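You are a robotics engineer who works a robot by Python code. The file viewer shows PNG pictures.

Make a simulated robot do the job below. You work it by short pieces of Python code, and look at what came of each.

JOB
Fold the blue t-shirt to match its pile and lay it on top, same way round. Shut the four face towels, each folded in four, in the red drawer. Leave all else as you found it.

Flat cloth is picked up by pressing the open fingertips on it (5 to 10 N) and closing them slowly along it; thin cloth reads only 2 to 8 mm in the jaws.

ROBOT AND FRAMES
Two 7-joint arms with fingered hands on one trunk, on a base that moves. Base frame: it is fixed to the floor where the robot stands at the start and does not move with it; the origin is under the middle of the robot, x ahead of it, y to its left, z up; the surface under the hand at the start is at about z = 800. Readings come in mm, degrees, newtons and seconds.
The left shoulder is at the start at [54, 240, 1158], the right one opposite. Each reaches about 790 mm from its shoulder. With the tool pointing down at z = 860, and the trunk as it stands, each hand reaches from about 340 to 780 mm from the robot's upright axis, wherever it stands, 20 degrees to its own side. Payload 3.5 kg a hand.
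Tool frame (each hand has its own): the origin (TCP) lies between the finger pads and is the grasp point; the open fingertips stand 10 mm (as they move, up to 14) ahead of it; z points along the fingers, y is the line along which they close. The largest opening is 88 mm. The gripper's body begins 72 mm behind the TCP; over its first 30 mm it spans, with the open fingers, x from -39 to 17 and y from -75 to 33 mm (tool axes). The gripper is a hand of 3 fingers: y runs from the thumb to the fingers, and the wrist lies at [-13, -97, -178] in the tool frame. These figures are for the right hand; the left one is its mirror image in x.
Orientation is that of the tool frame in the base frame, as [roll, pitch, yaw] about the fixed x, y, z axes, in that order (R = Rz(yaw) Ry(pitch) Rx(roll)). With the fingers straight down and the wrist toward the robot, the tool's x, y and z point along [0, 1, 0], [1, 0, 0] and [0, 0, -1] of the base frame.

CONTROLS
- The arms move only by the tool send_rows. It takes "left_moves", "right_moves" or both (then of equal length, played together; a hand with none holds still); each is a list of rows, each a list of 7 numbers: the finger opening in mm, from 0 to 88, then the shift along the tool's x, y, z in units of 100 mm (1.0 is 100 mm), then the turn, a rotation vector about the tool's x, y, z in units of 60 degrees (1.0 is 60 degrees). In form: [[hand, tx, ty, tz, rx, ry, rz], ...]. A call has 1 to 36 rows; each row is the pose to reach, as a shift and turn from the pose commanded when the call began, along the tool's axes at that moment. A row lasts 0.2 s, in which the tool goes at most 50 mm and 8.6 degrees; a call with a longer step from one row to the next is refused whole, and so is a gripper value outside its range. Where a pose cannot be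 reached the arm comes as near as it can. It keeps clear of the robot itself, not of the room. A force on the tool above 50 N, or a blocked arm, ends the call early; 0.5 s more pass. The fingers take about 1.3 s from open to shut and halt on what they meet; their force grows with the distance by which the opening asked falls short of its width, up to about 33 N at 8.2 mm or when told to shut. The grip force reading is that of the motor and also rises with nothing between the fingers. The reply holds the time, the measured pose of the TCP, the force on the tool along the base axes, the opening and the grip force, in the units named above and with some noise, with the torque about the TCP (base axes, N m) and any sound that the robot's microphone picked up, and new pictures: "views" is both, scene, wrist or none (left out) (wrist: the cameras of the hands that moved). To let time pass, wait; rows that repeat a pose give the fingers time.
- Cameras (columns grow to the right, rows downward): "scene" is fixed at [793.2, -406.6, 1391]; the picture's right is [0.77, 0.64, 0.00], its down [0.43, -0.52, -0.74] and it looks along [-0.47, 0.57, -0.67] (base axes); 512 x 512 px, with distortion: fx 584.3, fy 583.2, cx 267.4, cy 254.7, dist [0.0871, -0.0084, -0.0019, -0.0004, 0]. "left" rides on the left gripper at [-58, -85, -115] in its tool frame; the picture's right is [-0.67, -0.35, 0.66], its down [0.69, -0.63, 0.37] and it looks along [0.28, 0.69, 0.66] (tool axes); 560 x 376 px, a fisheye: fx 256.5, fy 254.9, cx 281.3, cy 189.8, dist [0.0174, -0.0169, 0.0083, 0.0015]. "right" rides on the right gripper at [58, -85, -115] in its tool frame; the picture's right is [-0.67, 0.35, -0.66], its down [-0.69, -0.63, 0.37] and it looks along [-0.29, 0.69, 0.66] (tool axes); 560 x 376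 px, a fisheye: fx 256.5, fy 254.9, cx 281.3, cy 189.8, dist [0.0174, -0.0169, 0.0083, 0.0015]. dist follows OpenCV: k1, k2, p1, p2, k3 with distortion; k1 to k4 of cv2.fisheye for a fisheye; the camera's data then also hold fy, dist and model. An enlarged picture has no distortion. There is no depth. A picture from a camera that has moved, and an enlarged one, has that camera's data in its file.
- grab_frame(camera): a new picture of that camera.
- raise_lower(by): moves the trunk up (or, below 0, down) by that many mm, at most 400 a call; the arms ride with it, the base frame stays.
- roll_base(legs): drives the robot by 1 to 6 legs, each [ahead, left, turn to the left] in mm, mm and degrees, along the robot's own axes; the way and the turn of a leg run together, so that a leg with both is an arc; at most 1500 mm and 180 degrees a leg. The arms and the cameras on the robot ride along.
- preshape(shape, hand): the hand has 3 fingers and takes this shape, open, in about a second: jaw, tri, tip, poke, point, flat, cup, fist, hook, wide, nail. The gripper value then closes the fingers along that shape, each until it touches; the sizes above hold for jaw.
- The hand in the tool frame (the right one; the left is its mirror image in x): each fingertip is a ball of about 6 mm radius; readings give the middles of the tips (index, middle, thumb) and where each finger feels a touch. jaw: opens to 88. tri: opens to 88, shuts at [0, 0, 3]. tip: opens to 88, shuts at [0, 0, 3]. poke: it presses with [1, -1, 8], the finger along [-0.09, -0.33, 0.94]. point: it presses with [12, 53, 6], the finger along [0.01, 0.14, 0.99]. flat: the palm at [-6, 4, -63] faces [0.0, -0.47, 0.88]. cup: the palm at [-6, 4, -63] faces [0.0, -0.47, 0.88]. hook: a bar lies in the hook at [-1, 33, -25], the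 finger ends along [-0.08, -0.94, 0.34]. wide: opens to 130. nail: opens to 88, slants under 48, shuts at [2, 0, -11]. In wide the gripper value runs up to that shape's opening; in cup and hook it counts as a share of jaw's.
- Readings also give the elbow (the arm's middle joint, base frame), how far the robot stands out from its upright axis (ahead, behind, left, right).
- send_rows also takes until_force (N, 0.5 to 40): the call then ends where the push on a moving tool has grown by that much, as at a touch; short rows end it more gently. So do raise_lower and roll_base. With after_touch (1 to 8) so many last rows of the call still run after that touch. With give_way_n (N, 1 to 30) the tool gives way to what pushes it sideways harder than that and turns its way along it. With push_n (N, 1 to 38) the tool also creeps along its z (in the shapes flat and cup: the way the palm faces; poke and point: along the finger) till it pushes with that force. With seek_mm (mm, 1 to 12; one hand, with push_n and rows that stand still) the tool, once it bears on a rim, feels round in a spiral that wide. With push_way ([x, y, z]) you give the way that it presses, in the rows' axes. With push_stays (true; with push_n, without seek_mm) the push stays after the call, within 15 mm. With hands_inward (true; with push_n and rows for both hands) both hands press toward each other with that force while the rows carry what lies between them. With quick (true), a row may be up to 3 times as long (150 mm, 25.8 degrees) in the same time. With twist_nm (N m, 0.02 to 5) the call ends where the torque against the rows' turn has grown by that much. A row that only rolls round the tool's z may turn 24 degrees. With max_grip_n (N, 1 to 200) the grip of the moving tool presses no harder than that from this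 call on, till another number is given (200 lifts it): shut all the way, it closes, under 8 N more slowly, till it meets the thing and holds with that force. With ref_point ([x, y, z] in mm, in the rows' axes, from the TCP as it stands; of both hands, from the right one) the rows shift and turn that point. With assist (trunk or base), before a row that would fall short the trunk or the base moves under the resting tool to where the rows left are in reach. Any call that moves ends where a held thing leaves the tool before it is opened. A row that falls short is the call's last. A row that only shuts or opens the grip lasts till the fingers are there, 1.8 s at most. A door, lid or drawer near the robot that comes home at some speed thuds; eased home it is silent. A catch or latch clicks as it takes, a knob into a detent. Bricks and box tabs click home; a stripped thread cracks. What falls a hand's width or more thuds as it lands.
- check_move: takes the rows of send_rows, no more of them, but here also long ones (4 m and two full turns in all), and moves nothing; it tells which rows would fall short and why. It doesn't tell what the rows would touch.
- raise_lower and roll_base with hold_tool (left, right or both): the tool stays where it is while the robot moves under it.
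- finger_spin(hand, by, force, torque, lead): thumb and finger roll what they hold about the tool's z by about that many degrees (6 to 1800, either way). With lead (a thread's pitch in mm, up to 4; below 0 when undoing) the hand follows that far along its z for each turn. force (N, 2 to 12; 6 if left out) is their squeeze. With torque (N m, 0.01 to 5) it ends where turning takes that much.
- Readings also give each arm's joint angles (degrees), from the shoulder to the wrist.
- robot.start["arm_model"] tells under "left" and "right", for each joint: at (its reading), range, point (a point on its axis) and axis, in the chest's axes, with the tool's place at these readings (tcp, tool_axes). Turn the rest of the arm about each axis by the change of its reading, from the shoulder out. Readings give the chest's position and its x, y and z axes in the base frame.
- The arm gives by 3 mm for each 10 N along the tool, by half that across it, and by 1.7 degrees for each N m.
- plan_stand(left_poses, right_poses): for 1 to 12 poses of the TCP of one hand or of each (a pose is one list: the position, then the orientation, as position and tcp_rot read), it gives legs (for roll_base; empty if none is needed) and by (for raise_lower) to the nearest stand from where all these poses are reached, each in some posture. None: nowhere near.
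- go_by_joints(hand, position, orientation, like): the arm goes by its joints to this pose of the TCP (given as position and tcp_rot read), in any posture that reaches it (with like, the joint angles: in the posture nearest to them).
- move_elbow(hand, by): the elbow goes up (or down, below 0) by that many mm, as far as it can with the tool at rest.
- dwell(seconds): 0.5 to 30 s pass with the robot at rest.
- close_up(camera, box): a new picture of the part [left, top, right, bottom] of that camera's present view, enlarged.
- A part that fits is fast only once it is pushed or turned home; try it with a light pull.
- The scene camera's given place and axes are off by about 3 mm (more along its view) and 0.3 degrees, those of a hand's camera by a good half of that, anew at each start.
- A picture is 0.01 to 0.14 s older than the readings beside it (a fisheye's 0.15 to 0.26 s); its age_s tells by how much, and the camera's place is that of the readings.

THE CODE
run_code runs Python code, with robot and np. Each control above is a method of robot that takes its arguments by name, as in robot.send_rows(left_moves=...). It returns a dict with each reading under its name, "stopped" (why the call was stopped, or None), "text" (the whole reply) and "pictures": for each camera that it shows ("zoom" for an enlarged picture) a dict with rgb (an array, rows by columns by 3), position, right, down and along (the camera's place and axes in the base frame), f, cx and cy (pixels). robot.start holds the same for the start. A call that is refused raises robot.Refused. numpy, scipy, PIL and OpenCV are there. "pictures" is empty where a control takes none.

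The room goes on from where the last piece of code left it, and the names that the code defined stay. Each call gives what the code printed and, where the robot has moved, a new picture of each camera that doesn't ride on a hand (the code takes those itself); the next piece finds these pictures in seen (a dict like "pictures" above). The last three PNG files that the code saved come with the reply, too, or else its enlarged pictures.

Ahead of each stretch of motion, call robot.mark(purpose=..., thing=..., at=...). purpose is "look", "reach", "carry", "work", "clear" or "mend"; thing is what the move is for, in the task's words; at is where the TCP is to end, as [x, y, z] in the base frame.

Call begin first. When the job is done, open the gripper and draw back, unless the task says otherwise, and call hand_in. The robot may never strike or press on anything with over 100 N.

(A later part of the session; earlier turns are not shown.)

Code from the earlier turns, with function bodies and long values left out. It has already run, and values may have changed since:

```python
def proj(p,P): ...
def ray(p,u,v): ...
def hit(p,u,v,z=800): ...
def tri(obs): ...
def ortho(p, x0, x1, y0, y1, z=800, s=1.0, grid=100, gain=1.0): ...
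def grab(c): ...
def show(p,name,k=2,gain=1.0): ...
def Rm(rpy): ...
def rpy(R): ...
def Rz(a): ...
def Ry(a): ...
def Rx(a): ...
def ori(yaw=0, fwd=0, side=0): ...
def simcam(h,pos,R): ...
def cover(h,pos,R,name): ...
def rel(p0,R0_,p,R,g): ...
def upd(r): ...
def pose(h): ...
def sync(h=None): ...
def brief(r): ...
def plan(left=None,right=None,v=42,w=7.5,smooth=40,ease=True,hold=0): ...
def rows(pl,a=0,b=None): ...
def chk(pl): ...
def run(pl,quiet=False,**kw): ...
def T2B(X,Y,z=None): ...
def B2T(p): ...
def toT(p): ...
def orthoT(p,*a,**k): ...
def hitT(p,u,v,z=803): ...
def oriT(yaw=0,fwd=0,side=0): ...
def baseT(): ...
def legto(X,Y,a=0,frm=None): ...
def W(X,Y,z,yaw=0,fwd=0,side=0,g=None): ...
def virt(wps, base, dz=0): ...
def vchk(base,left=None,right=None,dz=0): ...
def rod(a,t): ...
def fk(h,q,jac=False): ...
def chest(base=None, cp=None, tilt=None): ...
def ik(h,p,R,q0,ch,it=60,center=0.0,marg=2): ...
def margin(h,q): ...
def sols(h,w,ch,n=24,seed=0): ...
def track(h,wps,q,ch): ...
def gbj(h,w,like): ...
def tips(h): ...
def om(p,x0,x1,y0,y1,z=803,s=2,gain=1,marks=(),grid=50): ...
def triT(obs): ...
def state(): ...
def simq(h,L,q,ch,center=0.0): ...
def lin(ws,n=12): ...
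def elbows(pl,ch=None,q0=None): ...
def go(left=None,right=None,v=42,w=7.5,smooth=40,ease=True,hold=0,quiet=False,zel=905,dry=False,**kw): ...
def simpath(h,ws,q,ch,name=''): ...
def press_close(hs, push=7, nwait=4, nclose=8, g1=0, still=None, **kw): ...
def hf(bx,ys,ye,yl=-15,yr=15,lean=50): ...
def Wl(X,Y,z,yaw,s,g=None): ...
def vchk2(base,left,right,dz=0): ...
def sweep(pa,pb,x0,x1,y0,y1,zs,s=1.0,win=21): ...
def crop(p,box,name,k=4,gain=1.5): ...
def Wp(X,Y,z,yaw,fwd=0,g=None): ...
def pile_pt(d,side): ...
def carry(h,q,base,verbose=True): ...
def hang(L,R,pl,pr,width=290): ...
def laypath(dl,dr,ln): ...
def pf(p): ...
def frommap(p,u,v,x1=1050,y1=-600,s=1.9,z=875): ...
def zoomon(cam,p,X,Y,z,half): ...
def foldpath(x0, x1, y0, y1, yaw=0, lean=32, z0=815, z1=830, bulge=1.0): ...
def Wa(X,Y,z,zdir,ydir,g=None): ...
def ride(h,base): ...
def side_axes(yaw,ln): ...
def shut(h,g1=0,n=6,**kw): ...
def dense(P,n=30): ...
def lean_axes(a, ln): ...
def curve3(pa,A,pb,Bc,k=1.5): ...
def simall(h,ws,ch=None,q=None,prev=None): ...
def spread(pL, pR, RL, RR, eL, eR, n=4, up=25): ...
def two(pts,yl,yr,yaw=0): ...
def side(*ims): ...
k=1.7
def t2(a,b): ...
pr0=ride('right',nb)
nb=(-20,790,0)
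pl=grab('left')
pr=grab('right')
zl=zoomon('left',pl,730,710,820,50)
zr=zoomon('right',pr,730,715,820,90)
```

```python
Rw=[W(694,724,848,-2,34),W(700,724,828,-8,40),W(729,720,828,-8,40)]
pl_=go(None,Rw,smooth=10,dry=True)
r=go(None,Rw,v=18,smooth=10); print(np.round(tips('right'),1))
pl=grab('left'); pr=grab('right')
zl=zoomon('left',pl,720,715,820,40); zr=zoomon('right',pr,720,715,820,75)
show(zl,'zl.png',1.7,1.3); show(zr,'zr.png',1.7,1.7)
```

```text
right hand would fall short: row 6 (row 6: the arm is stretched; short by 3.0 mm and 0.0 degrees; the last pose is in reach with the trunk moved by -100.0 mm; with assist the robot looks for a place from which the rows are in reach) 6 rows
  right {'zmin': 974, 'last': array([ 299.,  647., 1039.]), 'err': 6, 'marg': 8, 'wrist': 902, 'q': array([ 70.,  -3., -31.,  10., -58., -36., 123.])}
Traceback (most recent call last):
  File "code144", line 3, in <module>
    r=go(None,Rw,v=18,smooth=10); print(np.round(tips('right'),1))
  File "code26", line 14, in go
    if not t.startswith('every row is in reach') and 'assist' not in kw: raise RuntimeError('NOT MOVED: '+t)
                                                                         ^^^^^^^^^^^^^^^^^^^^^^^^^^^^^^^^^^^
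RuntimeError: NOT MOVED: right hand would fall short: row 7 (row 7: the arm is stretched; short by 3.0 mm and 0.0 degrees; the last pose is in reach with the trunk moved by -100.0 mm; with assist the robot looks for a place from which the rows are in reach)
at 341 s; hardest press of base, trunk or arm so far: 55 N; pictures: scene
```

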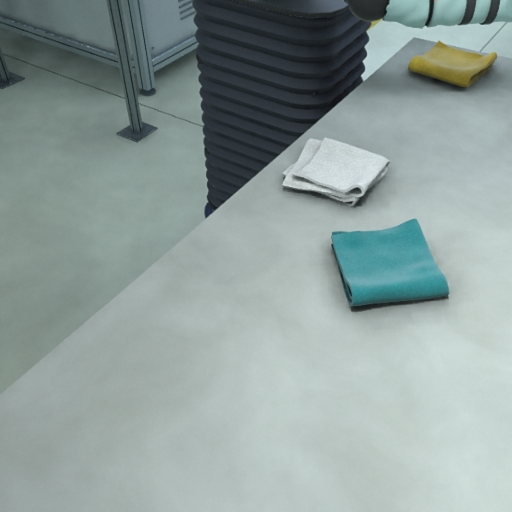

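```python
r=upd(robot.roll_base(legs=[legto(3,800,0.6)])); sync(); state()
Rw=[W(699,724,848,-2,34),W(700,724,828,-6,40),W(729,720,828,-6,40)]
pl_=go(None,Rw,smooth=10,dry=True)
r=go(None,Rw,v=18,smooth=10); print(np.round(tips('right'),1))
pl=grab('left'); pr=grab('right')
zl=zoomon('left',pl,720,715,820,40); zr=zoomon('right',pr,720,715,820,75)
show(zl,'zl.png',1.7,1.3); show(zr,'zr.png',1.7,1.7)
```

```text
base [ -1.6 793.    0.5] chest local [  13.7    4.8 1167.2] tilt 7.1 travel [-244.0, 211.0] out [770.0, 250.0, 450.0, 360.0]
  left T [525.2 940.3 933.6] elbow [ 273.3 1170.6 1002. ] [48.5, 36.8, -33.3, 111.9, 67.8, -116.4, 90.6]
  right T [719.3 716.6 871.3] elbow [ 327.1  521.3 1024. ] [61.9, 21.5, -40.0, 56.9, 37.2, -47.7, 42.9]
every row is in reach 6 rows
  right {'zmin': 955, 'last': array([298., 592., 977.]), 'err': 0, 'marg': 28, 'wrist': 902, 'q': array([ 55.,   5., -34.,  42., -38., -44., 101.])}
t=344.5 stop=None
 L p=[414.3, 993.5, 934.2] rot=[-179.7, 0.3, 96.1] F=[-1.2, 1.2, 1.3] open=45.4 gf=0.1
 R p=[642.1, 797.6, 828.9] rot=[139.7, 0.1, 90.5] F=[-0.4, 0.2, 0.7] open=39.1 gf=0.0
 right joints allow a turn about the tool's z of: [30.0, -90.0]
 hardest press of base, trunk or arm so far: 55 N
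 stops so far: 2
[[751.  722.  843. ]
 [749.5 708.2 843. ]
 [709.4 721.8 809.5]]
at 345 s; hardest press of base, trunk or arm so far: 55 N; pictures: scene, zl.png, zr.png
```

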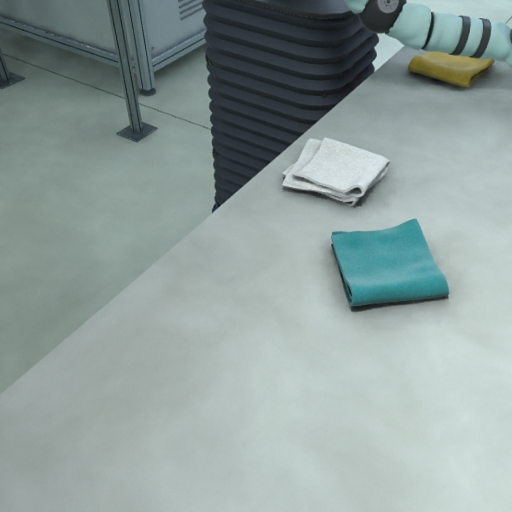

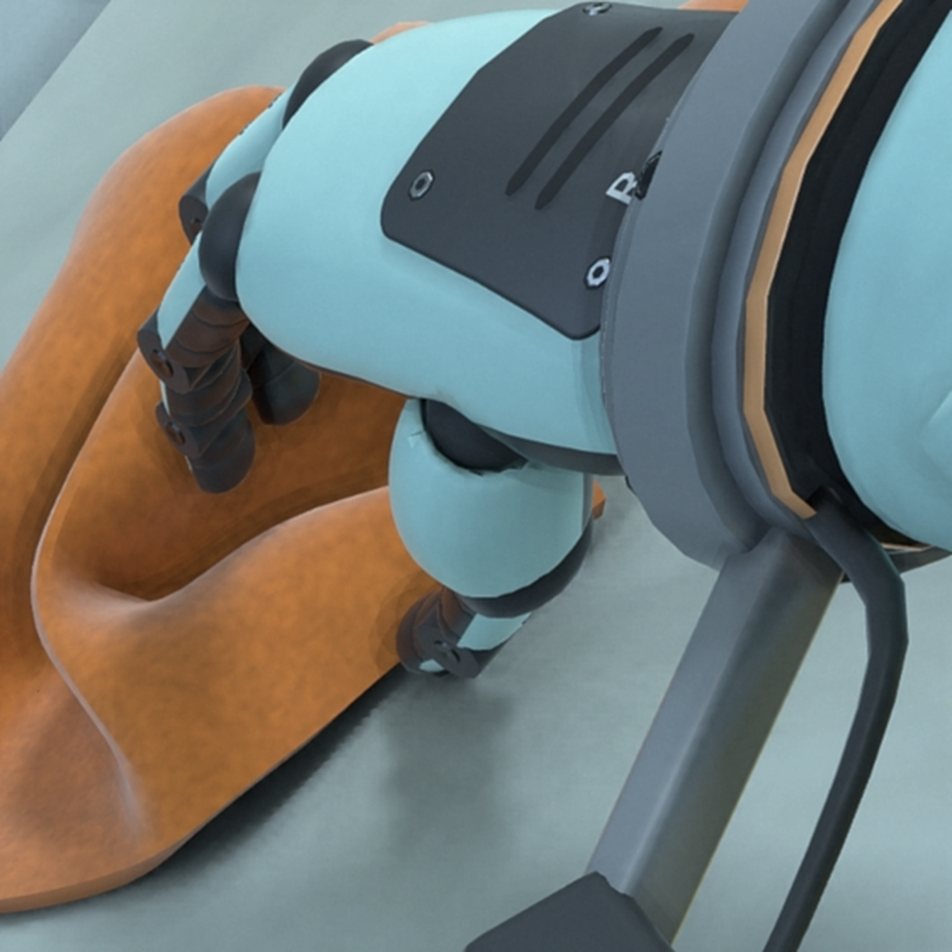

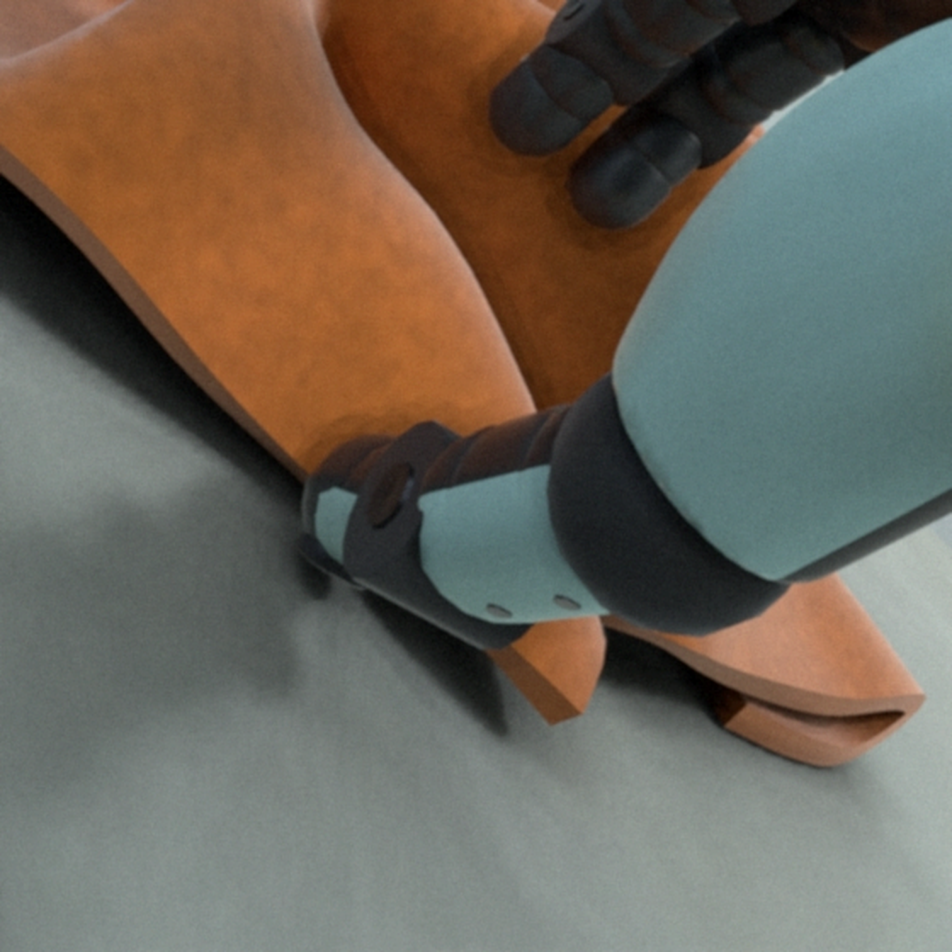

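```python
r=go(None,[W(734,718,821,-12,20),W(724,719,818,-12,17,g=16)],v=12,w=7,smooth=3,quiet=True)
r=shut('right',2,3,max_grip_n=20)
pl=grab('left'); pr=grab('right')
zl=zoomon('left',pl,720,715,820,40); zr=zoomon('right',pr,720,715,820,75)
show(zl,'zl.png',1.7,1.3); show(zr,'zr.png',1.7,1.7)
```

```text
t=347.5 stop=None
 L p=[414.1, 993.6, 934.3] rot=[-179.7, 0.3, 96.1] F=[-1.5, 0.0, 2.0] open=45.4 gf=0.0
 R p=[637.4, 796.4, 818.5] rot=[163.3, 0.0, 84.4] F=[-0.1, 0.5, 1.6] open=7.9 gf=19.9
 right joints allow a turn about the tool's z of: [10.0, -50.0]
 hardest press of base, trunk or arm so far: 55 N
 stops so far: 2
[[0.7, 7.1, 2.1], [-9.2, 7.4, 1.2], [-0.1, -8.0, 0.3]]
at 348 s; hardest press of base, trunk or arm so far: 55 N; pictures: scene, zl.png, zr.png
```

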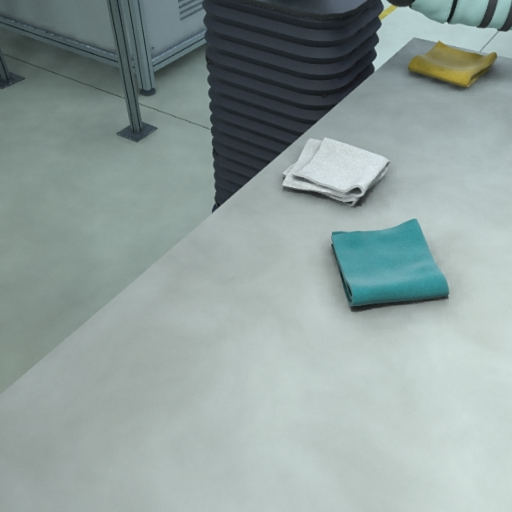

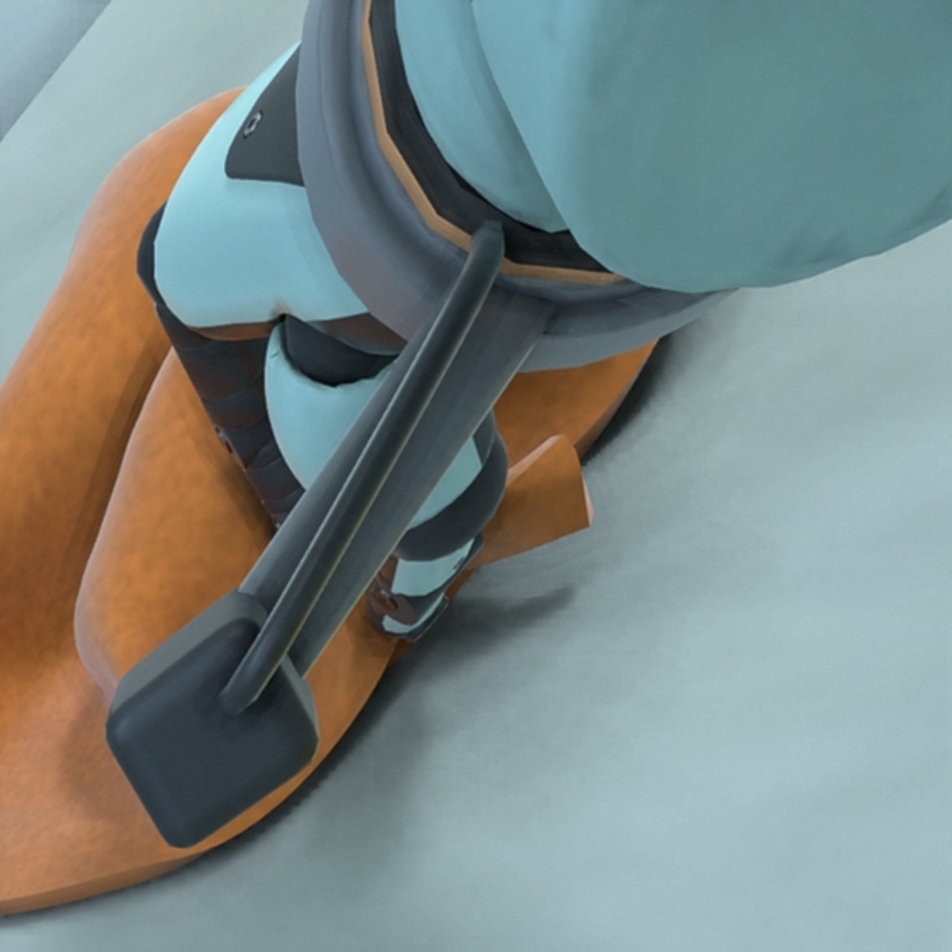

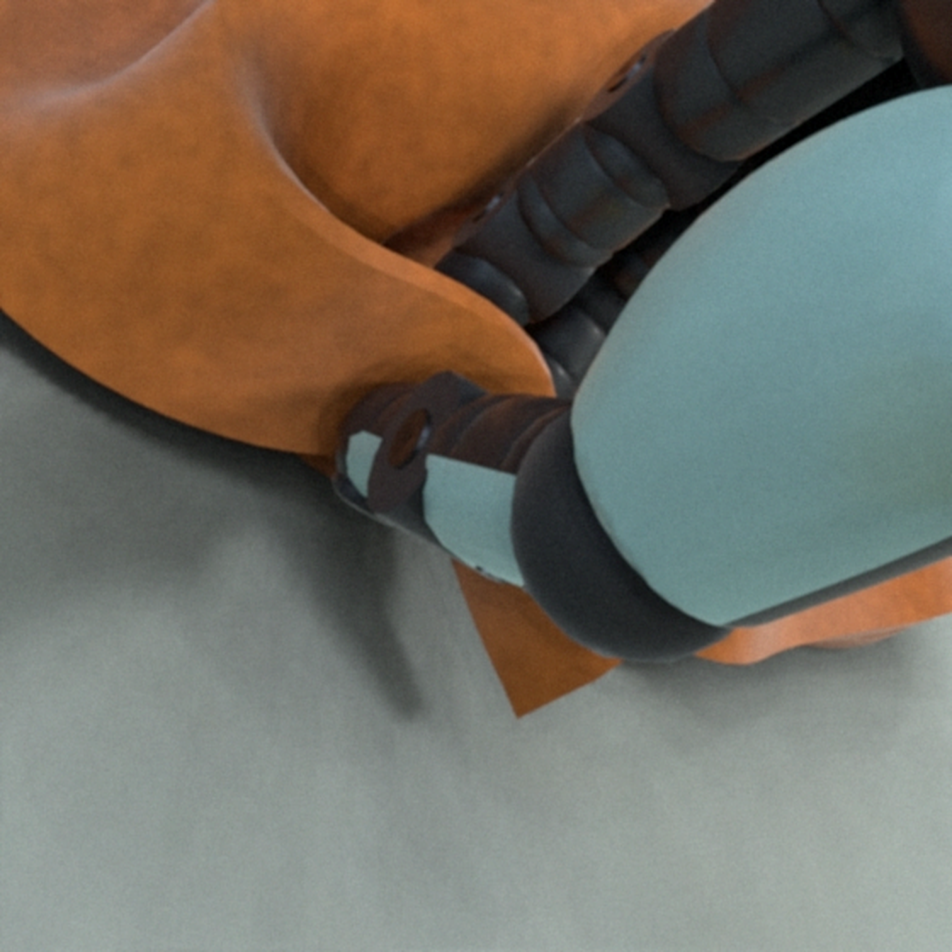

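```python
Rw=[W(720,719,880,-10,17),W(690,725,1050,-3,15),W(620,745,1230,10,15)]
pl_=go(None,Rw,dry=True)
robot.mark(purpose='work',thing='orange face towel, lifted to fall open',at=T2B(620,745,1230).tolist())
r=go(None,Rw,v=36); state()
pl=grab('left'); pr=grab('right')
show(pl,'l.png',2,1.2); show(pr,'r.png',2,1.6)
```

```text
every row is in reach 12 rows
  right {'zmin': 1006, 'last': array([ 350.,  666., 1127.]), 'err': 0, 'marg': 19, 'wrist': 980, 'q': array([  87.,   -4.,   14.,   82.,   39., -132.,   51.])}
t=350.6 stop=None
 L p=[414.3, 993.6, 934.0] rot=[-179.7, 0.3, 96.1] F=[-0.5, 1.1, -0.3] open=45.4 gf=0.0
 R p=[529.6, 809.7, 1230.2] rot=[164.8, 0.3, 106.5] F=[-0.6, -0.6, -0.4] open=7.4 gf=19.9
 right joints allow a turn about the tool's z of: [80.0, -90.0]
 hardest press of base, trunk or arm so far: 55 N
 stops so far: 2
base [ -1.7 793.    0.5] chest local [  12.1    4.8 1167.3] tilt 7.0 travel [-244.0, 211.0] out [660.0, 250.0, 450.0, 300.0]
  left T [524.1 940.3 934. ] elbow [ 273.3 1170.6 1002. ] [48.5, 36.8, -33.3, 111.8, 67.8, -116.3, 90.5]
  right T [ 617.9  744.5 1230.2] elbow [ 368.2  590.1 1141. ] [85.6, 13.1, -6.9, 83.3, 63.5, -131.7, 69.4]
at 351 s; hardest press of base, trunk or arm so far: 55 N; pictures: scene, l.png, r.png
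```

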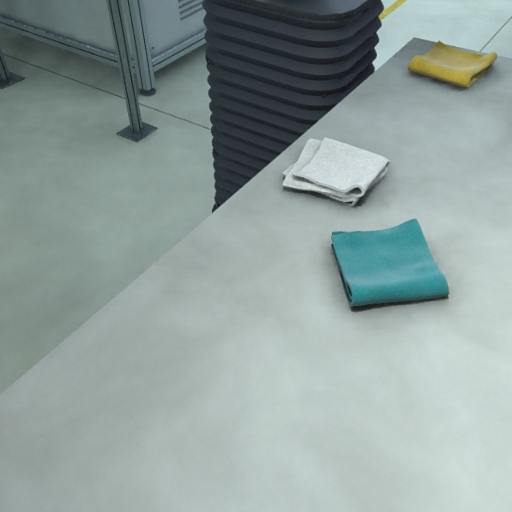

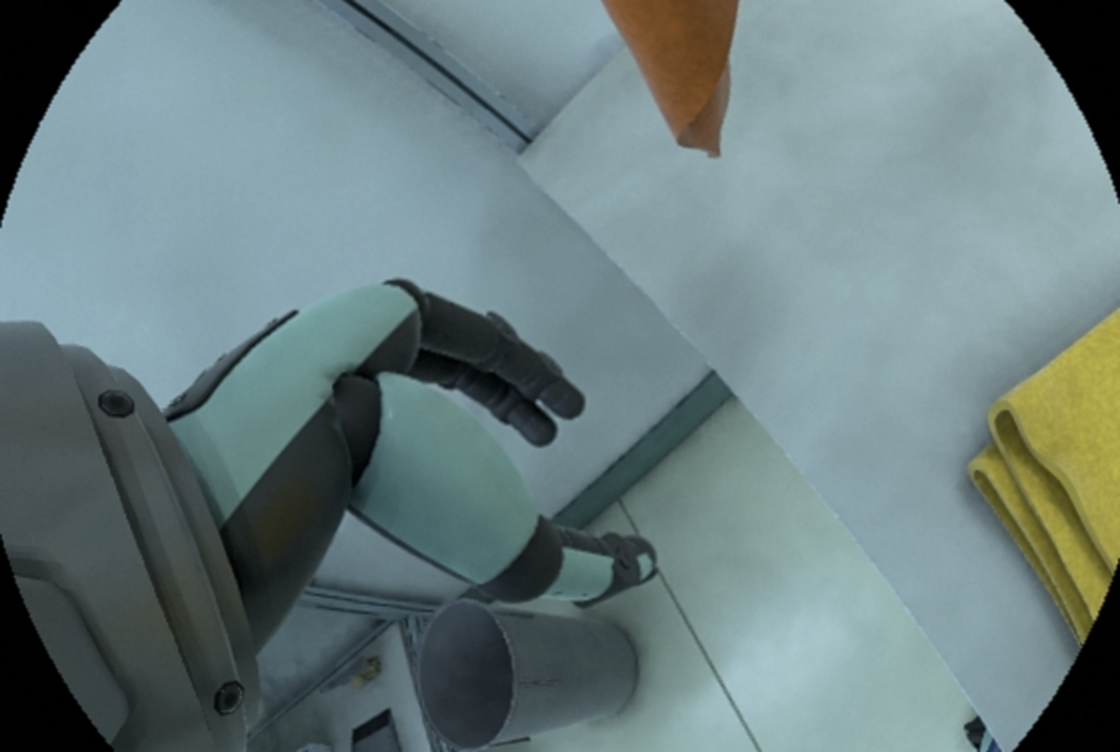

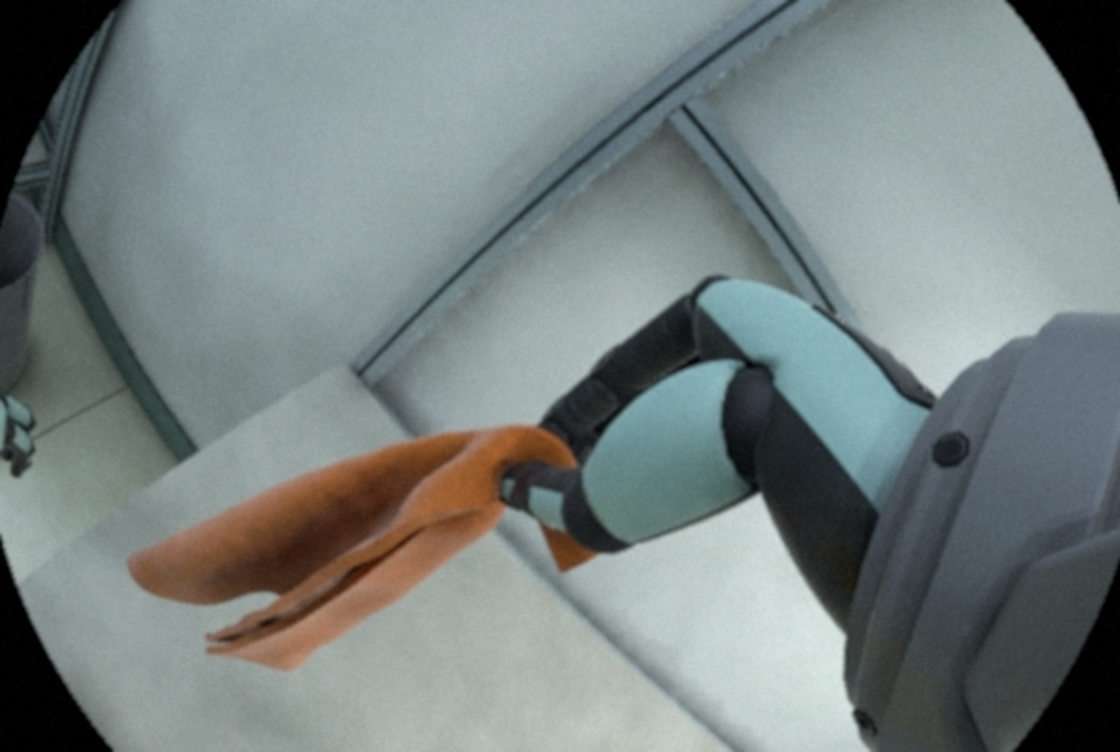

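```python
robot.mark(purpose='carry',thing='orange face towel, to the free part of the table',at=T2B(490,490,1230).tolist())
r=upd(robot.roll_base(legs=[legto(-130,535,0)])); sync(); state()
p=grab('scene'); pl=grab('left'); pr=grab('right')
zs=robot.close_up(camera='scene',box=[400,0,512,112])['pictures']['zoom']; show(zs,'zs.png',1.5,1.1)
show(pl,'l.png',1.6,1.2); zr=robot.close_up(camera='right',box=[50,160,270,376])['pictures']['zoom']; show(zr,'zr.png',1.7,1.6)
```

```text
base [-131.1  534.4   -0.1] chest local [   6.5   -0.6 1167.3] tilt 7.0 travel [-244.0, 211.0] out [650.0, 250.0, 440.0, 300.0]
  left T [390.1 672.8 934.8] elbow [ 141.4  905.8 1002. ] [48.5, 36.8, -33.3, 111.9, 67.8, -116.4, 90.5]
  right T [ 482.2  476.2 1230.9] elbow [ 232.3  324.8 1141. ] [85.5, 13.0, -6.7, 83.4, 63.6, -131.8, 69.5]
at 354 s; hardest press of base, trunk or arm so far: 55 N; pictures: scene, zs.png, l.png, zr.png
```

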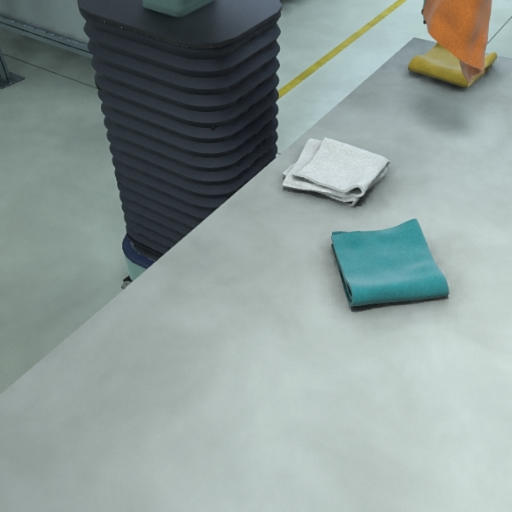

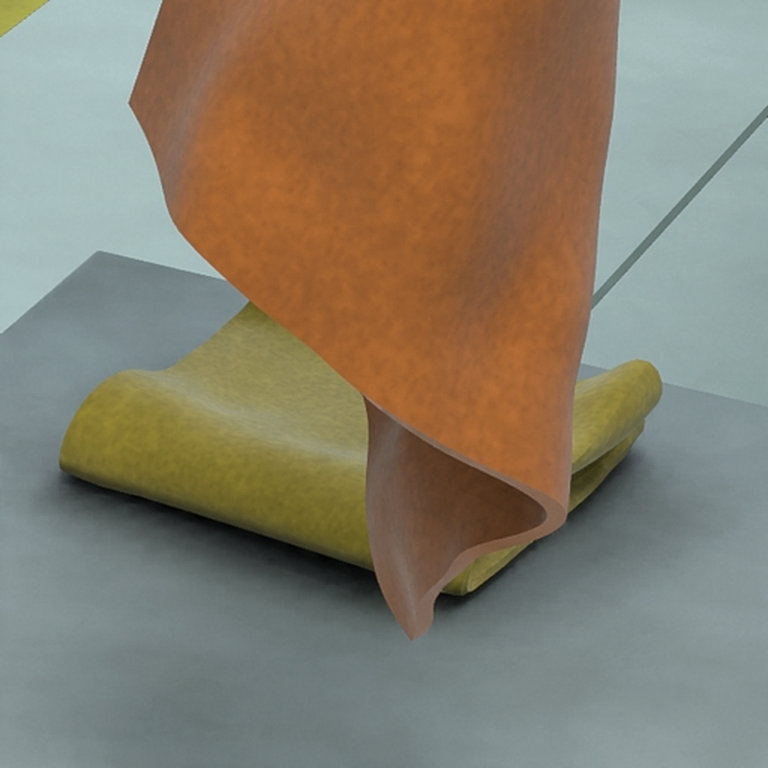

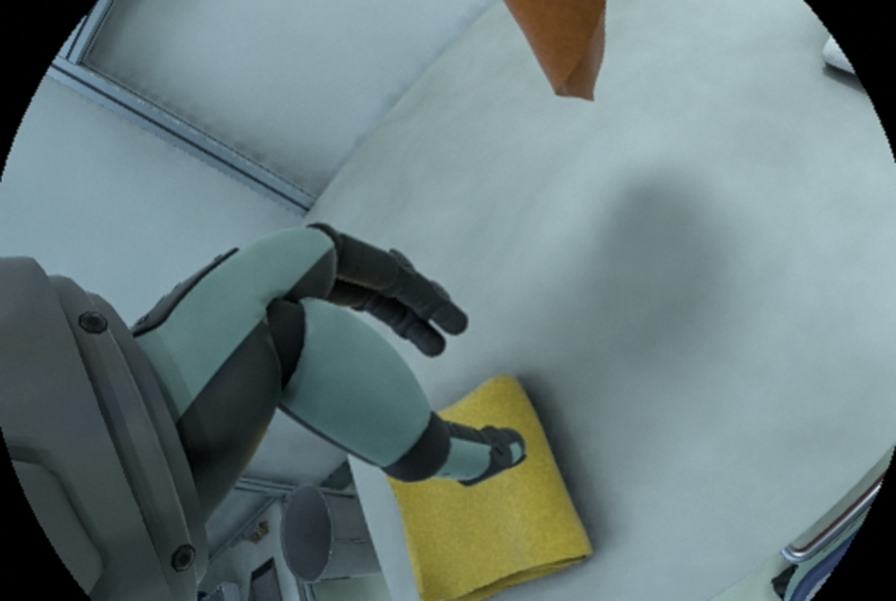

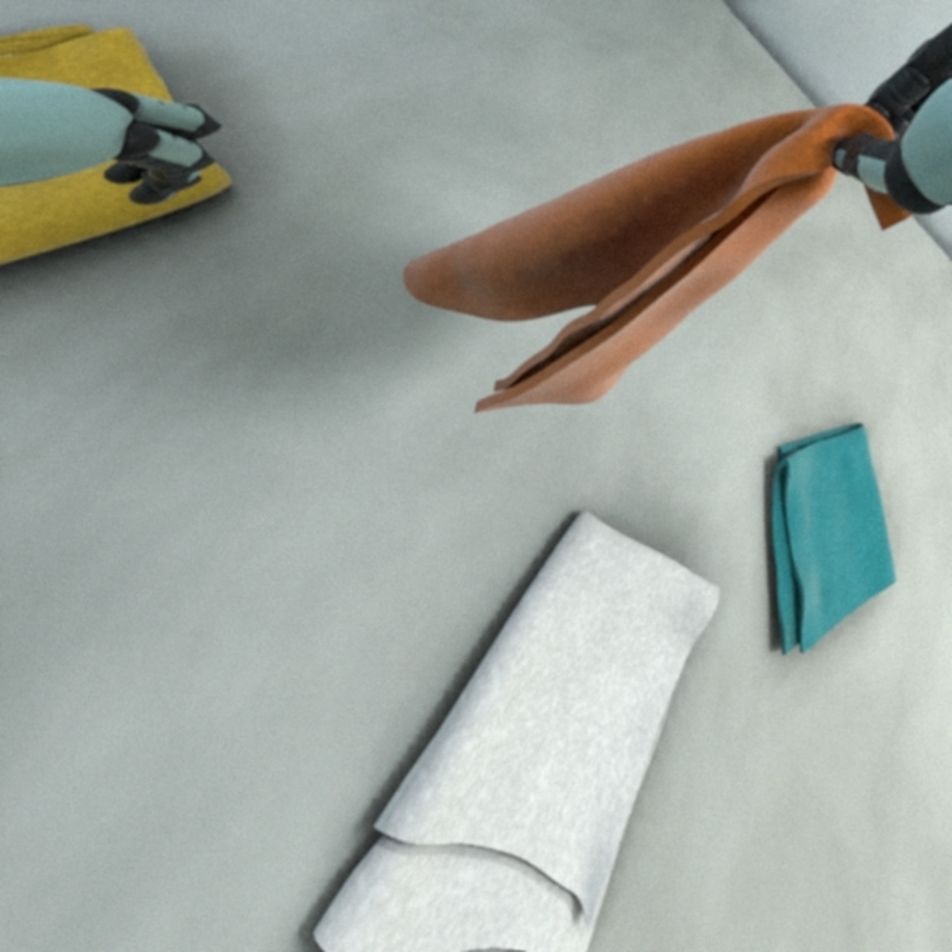

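```python
zs=robot.close_up(camera='scene',box=[430,25,510,105])['pictures']['zoom']; show(zs,'zs.png',1.7,1.1)
zl=robot.close_up(camera='left',box=[310,0,400,90])['pictures']['zoom']; show(zl,'zl.png',1.7,1.3)
zs2=robot.close_up(camera='scene',box=[430,25,510,105])['pictures']['zoom']; show(zs2,'zs2.png',1.7,1.1)
```

```text
at 358 s; hardest press of base, trunk or arm so far: 55 N; pictures: zs.png, zl.png, zs2.png
```

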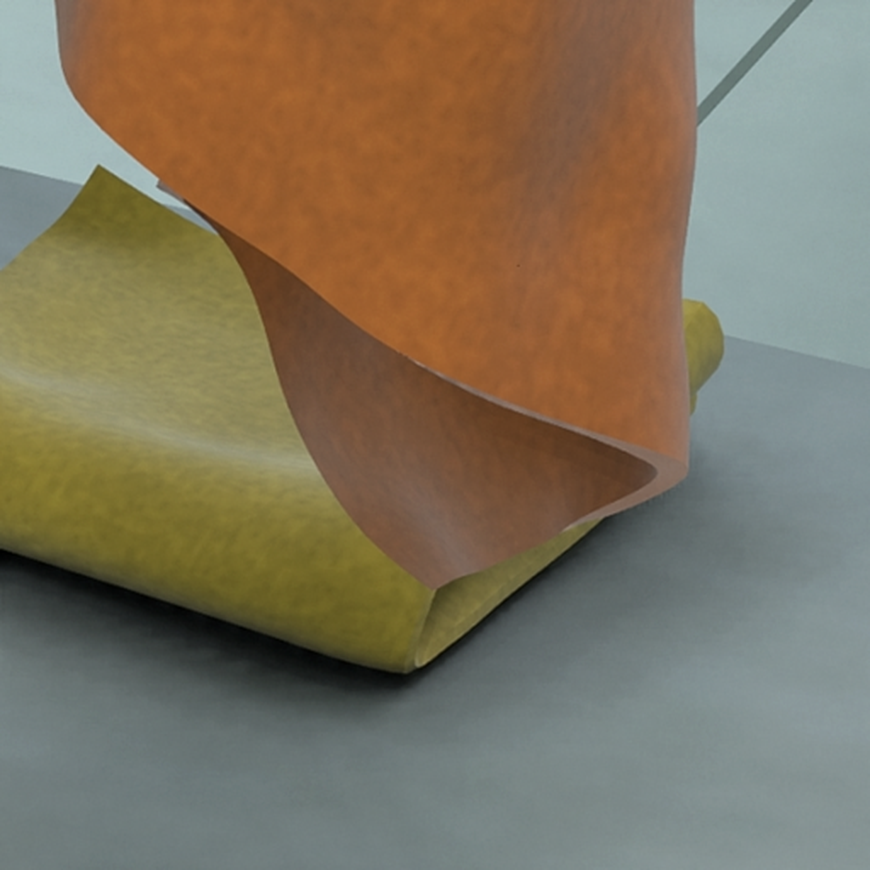

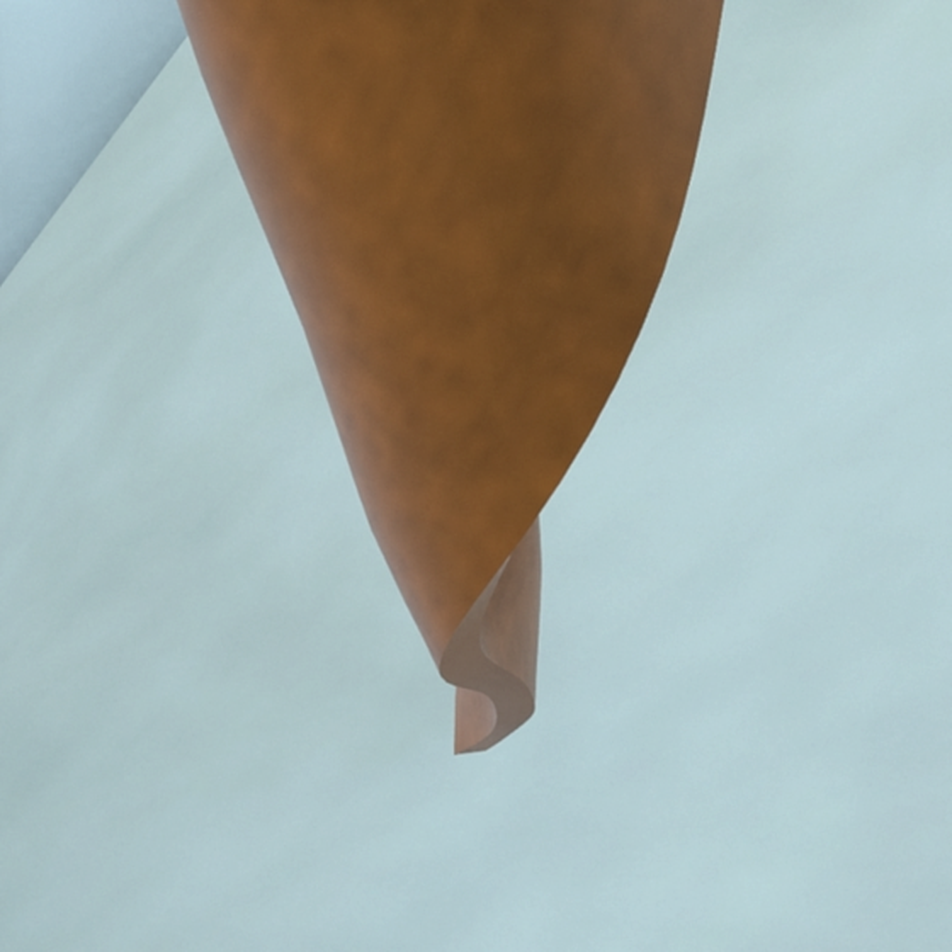

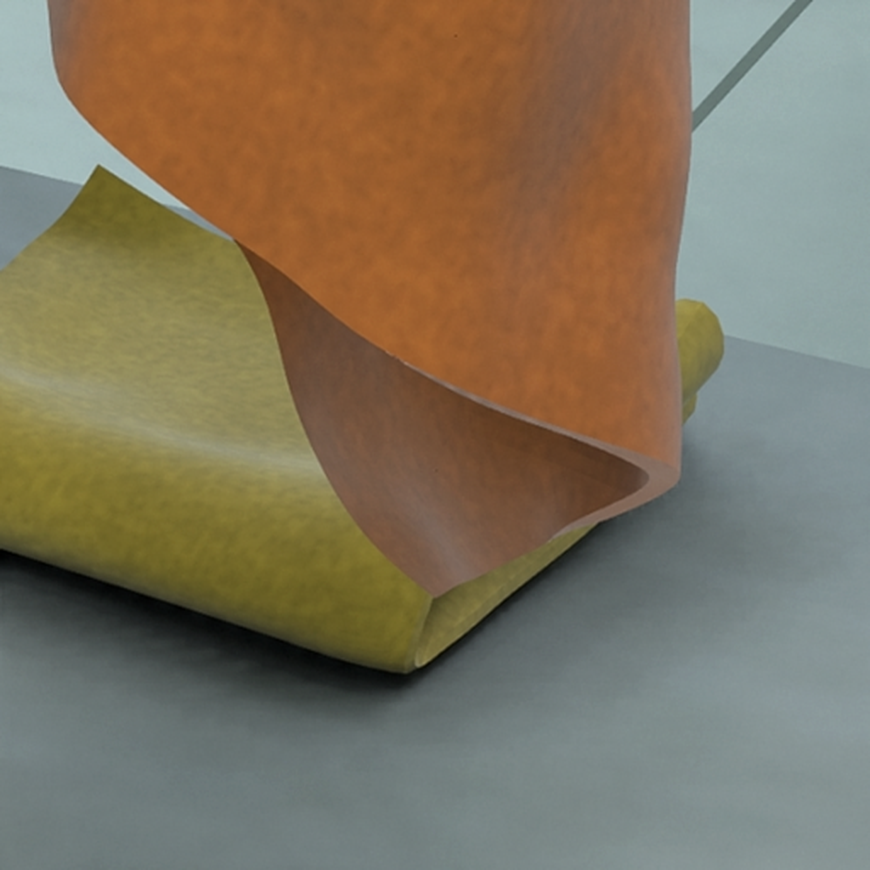

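```python
k=1.7
print(triT([(zs2,435/k,595/k),(zl,457/k,753/k)]))
print('edge a'); e=curve3(zs2,[(400,565),(350,510),(315,450),(292,385)],zl,[(457,753),(490,748),(533,712),(541,600),(538,520)],k=k)
print('edge b'); e=curve3(zs2,[(490,570),(550,540),(610,512),(670,480)],zl,[(457,753),(500,735),(515,705),(490,680),(455,665),(480,610),(540,513),(610,385),(670,260)],k=k)
for a in ((457,753),(515,710),(450,665),(540,513),(610,385),(670,260),(715,50)):
    o=np.array(zl['position']); h=hit(zl,a[0]/k,a[1]/k,900); print(a,[hitT(zl,a[0]/k,a[1]/k,z) for z in (890,910,930,950)])
for a in ((435,595),(315,450),(550,540),(670,480)): print(a,[hitT(zs2,a[0]/k,a[1]/k,z) for z in (890,910,930,950)])
```

```text
(array([498.3, 544.8, 901.1]), [1.4, 1.4])
edge a
(400, 565) (array([492. , 546.4, 904.7]), [0.3, 0.3])
(350, 510) (array([481.6, 548.5, 911. ]), [0.0, 0.0])
(315, 450) (array([472.8, 551.9, 917.9]), [0.0, 0.0])
(292, 385) (array([465.3, 556.4, 925.5]), [0.2, 0.2])
edge b
(490, 570) (array([505.6, 538.5, 908.2]), [3.9, 3.9])
(550, 540) (array([509.8, 540.3, 910.7]), [8.8, 8.8])
(610, 512) (array([514.2, 541.7, 913. ]), [13.6, 13.6])
(670, 480) (array([518.2, 543.4, 915.6]), [18.6, 18.6])
(457, 753) [array([510.4, 539.2, 890. ]), array([484.9, 548.9, 910. ]), array([459.3, 558.6, 930. ]), array([433.7, 568.3, 950. ])]
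(515, 710) [array([507.3, 531.1, 890. ]), array([482.2, 541.8, 910. ]), array([457. , 552.5, 930. ]), array([431.8, 563.2, 950. ])]
(450, 665) [array([525.8, 528.3, 890. ]), array([498.3, 539.4, 910. ]), array([470.8, 550.4, 930. ]), array([443.3, 561.4, 950. ])]
(540, 513) [array([534.4, 504.3, 890. ]), array([505.8, 518.3, 910. ]), array([477.3, 532.4, 930. ]), array([448.7, 546.4, 950. ])]
(610, 385) [array([542.7, 484.2, 890. ]), array([513.1, 500.8, 910. ]), array([483.5, 517.3, 930. ]), array([453.9, 533.9, 950. ])]
(670, 260) [array([552.5, 464.7, 890. ]), array([521.7, 483.7, 910. ]), array([490.9, 502.6, 930. ]), array([460.1, 521.6, 950. ])]
(715, 50) [array([581.6, 430.6, 890. ]), array([547.2, 453.8, 910. ]), array([512.7, 477. , 930. ]), array([478.3, 500.3, 950. ])]
(435, 595) [array([493.3, 570.7, 890. ]), array([503.2, 528.2, 910. ]), array([513.1, 485.7, 930. ]), array([523.1, 443.2, 950. ])]
(315, 450) [array([456.9, 613.6, 890. ]), array([468.3, 569.4, 910. ]), array([479.7, 525.1, 930. ]), array([491. , 480.9, 950. ])]
(550, 540) [array([502.9, 601.6, 890. ]), array([512.4, 557.9, 910. ]), array([522. , 514.2, 930. ]), array([531.5, 470.4, 950. ])]
(670, 480) [array([512.9, 635.9, 890. ]), array([522. , 590.8, 910. ]), array([531.2, 545.7, 930. ]), array([540.3, 500.6, 950. ])]
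at 358 s; hardest press of base, trunk or arm so far: 55 N; pictures: none, as the robot has not moved
```

```python
def Wc(X,Y,z,a,ln,g=None): return Wa(X,Y,z,*lean_axes(a,ln),g)
for a,ln in ((68,-102),(60,-100),(60,-90)):
    zd,yd=lean_axes(a,ln); G=np.array([496,546,926.]); pre=G-60*zd
    Lw=[Wc(400,640,935,35,-50,g=42),Wc(*pre,a,ln),Wc(*G,a,ln)]
    print(a,ln,zd.round(2),pre.round()); pl_=go(Lw,None,dry=True)
```

```text
68 -102 [ 0.9 -0.4  0.2] [442. 568. 914.]
left hand would fall short: row 16, 17, 18, 19 (row 16: joint 7 at its end (1 is at the shoulder); short by 7.0 mm and 6.0 degrees; another posture of the arm reaches the last pose; with assist the robot looks for a place from which the rows are in reach) 19 rows
  left {'zmin': None, 'last': array([-75., 668., 880.]), 'err': 388, 'marg': 2, 'wrist': 760, 'q': array([   4.,  -21.,    6.,   83., -112.,   -8.,  170.])}
60 -100 [ 0.8 -0.5  0.2] [445. 576. 916.]
left hand would fall short: row 16, 17, 18 (row 16: joint 7 at its end (1 is at the shoulder); short by 9.0 mm and 8.0 degrees; another posture of the arm reaches the last pose; with assist the robot looks for a place from which the rows are in reach) 18 rows
  left {'zmin': None, 'last': array([-19., 701., 877.]), 'err': 347, 'marg': 2, 'wrist': 759, 'q': array([ 16., -12., -12.,  77., -79., -26., 170.])}
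60 -90 [ 0.9 -0.5 -0. ] [444. 576. 926.]
left hand would fall short: row 16, 17 (row 16: the arm would meet the robot's body; short by 11.0 mm and 0.0 degrees; another posture of the arm reaches the last pose; with assist the robot looks for a place from which the rows are in reach) 17 rows
  left {'zmin': None, 'last': array([ 23., 651., 908.]), 'err': 2, 'marg': 2, 'wrist': 913, 'q': array([ 27., -21.,  -6.,  76., -83., -30., 170.])}
at 360 s; hardest press of base, trunk or arm so far: 55 N; pictures: scene
```

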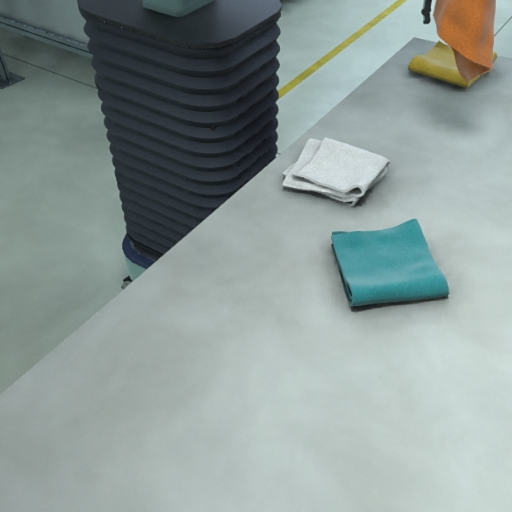

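```python
off=np.array([16,69,0.])
for rot,ln,zt in ((-45,-100,1275),(-35,-100,1275),(-45,-90,1250),(-30,-85,1240)):
    o=Rz(rot)@off; tip=np.array([510,540,zt-330.]); T=tip-o; a=72+rot
    zd,yd=lean_axes(a,ln); G=tip+[0,0,25]; pre=G-60*zd
    Lw=[Wc(410,660,960,a/2,ln/2,g=42),Wc(*pre,a,ln),Wc(*G,a,ln)]
    Rw=[W((482+T[0])/2,(476+T[1])/2,(1231+zt)/2,10+rot/2,15),W(T[0],T[1],zt,10+rot,15),W(T[0],T[1],zt,10+rot,15)]
    print(rot,ln,zt,T.round(),pre.round()); pl_=go(Lw,Rw,dry=True)
```

```text
-45 -100 1275 [450. 503. 945.] [483. 593. 960.]
every row is in reach 17 rows
  left {'zmin': None, 'last': array([ 82., 764., 908.]), 'err': 0, 'marg': 27, 'wrist': 918, 'q': array([ 35.,   4., -16.,  75.,  47.,  -2.,  61.])}
  right {'zmin': 1142, 'last': array([ 199.,  444., 1199.]), 'err': 0, 'marg': 2, 'wrist': 1378, 'q': array([ 102.,   -7.,    4.,   61.,   35., -162.,  111.])}
-35 -100 1275 [457. 493. 945.] [474. 587. 960.]
every row is in reach 17 rows
  left {'zmin': None, 'last': array([ 53., 697., 903.]), 'err': 0, 'marg': 12, 'wrist': 918, 'q': array([ 31., -11.,  -3.,  77.,   8.,  -3.,  82.])}
  right {'zmin': 1142, 'last': array([ 215.,  412., 1189.]), 'err': 0, 'marg': 4, 'wrist': 1378, 'q': array([  99.,   -1.,   -2.,   69.,   48., -160.,  106.])}
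-45 -90 1250 [450. 503. 920.] [483. 593. 945.]
every row is in reach 15 rows
  left {'zmin': None, 'last': array([ 75., 755., 905.]), 'err': 0, 'marg': 24, 'wrist': 932, 'q': array([ 33.,   1., -12.,  77.,  34., -14.,  72.])}
  right {'zmin': 1141, 'last': array([ 200.,  443., 1174.]), 'err': 0, 'marg': 2, 'wrist': 1378, 'q': array([  98.,   -9.,    3.,   66.,   34., -162.,  111.])}
-30 -85 1240 [462. 488. 910.] [470. 584. 940.]
every row is in reach 16 rows
  left {'zmin': None, 'last': array([ 48., 697., 901.]), 'err': 0, 'marg': 12, 'wrist': 938, 'q': array([ 30., -11.,  -7.,  80., -23., -21., 114.])}
  right {'zmin': 1141, 'last': array([ 219.,  394., 1154.]), 'err': 0, 'marg': 8, 'wrist': 1377, 'q': array([  91.,    1.,   -5.,   76.,   50., -156.,  101.])}
at 360 s; hardest press of base, trunk or arm so far: 55 N; pictures: scene
```

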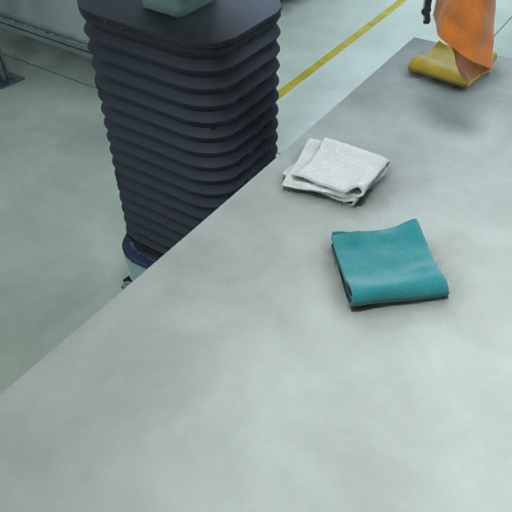

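```python
rot,ln,zt=-40,-90,1255
o=Rz(rot)@off; tip=np.array([510,535,zt-330.]); T=tip-o; a=72+rot
zd,yd=lean_axes(a,ln); G=tip+[0,0,25]; pre=G-75*zd
Lw=[Wc(410,660,960,a/2,ln/2,g=42),Wc(*pre,a,ln)]
Rw=[W((482+T[0])/2,(476+T[1])/2,(1231+zt)/2,10+rot/2,19),W(T[0],T[1],zt,10+rot,23)]
pl_=go(Lw,Rw,dry=True)
robot.mark(purpose='reach',thing='orange face towel, hanging bottom corner',at=T2B(*G).tolist())
r=go(Lw,Rw,w=7); state()
p=grab('scene'); pl=grab('left'); show(pl,'l.png',2,1.2)
zs=robot.close_up(camera='scene',box=[412,0,512,100])['pictures']['zoom']; show(zs,'zs.png',1.7,1.1)
```

```text
every row is in reach 14 rows
  left {'zmin': None, 'last': array([ 25., 781., 881.]), 'err': 0, 'marg': 27, 'wrist': 937, 'q': array([ 22.,   4., -10.,  94.,  23., -20.,  85.])}
  right {'zmin': 1140, 'last': array([ 213.,  412., 1155.]), 'err': 0, 'marg': 6, 'wrist': 1377, 'q': array([  92.,   -2.,   -9.,   75.,   39., -158.,  108.])}
t=364.1 stop=None
 L p=[400.1, 647.4, 949.6] rot=[-159.3, 90.0, 149.3] F=[-2.3, 2.8, 2.5] open=42.7 gf=0.2
 R p=[395.4, 541.8, 1254.9] rot=[156.8, 0.2, 66.5] F=[0.9, -0.7, 2.3] open=1.9 gf=2.7
 left joints allow a turn about the tool's z of: [300.0, -100.0]
 right joints allow a turn about the tool's z of: [20.0, -140.0]
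 hardest press of base, trunk or arm so far: 55 N
 stops so far: 2
base [-131.1  534.6   -0.1] chest local [   6.8    0.4 1167.1] tilt 7.0 travel [-244.0, 211.0] out [640.0, 250.0, 310.0, 310.0]
  left T [470.8 597.9 949.6] elbow [ 23.9 784.3 880. ] [22.3, 4.9, -11.4, 94.5, 19.6, -20.3, 89.1]
  right T [ 454.2  493.6 1254.9] elbow [ 217.8  400.9 1162. ] [93.1, 0.6, -12.9, 76.1, 51.4, -165.9, 117.4]
at 365 s; hardest press of base, trunk or arm so far: 55 N; pictures: scene, l.png, zs.png
```

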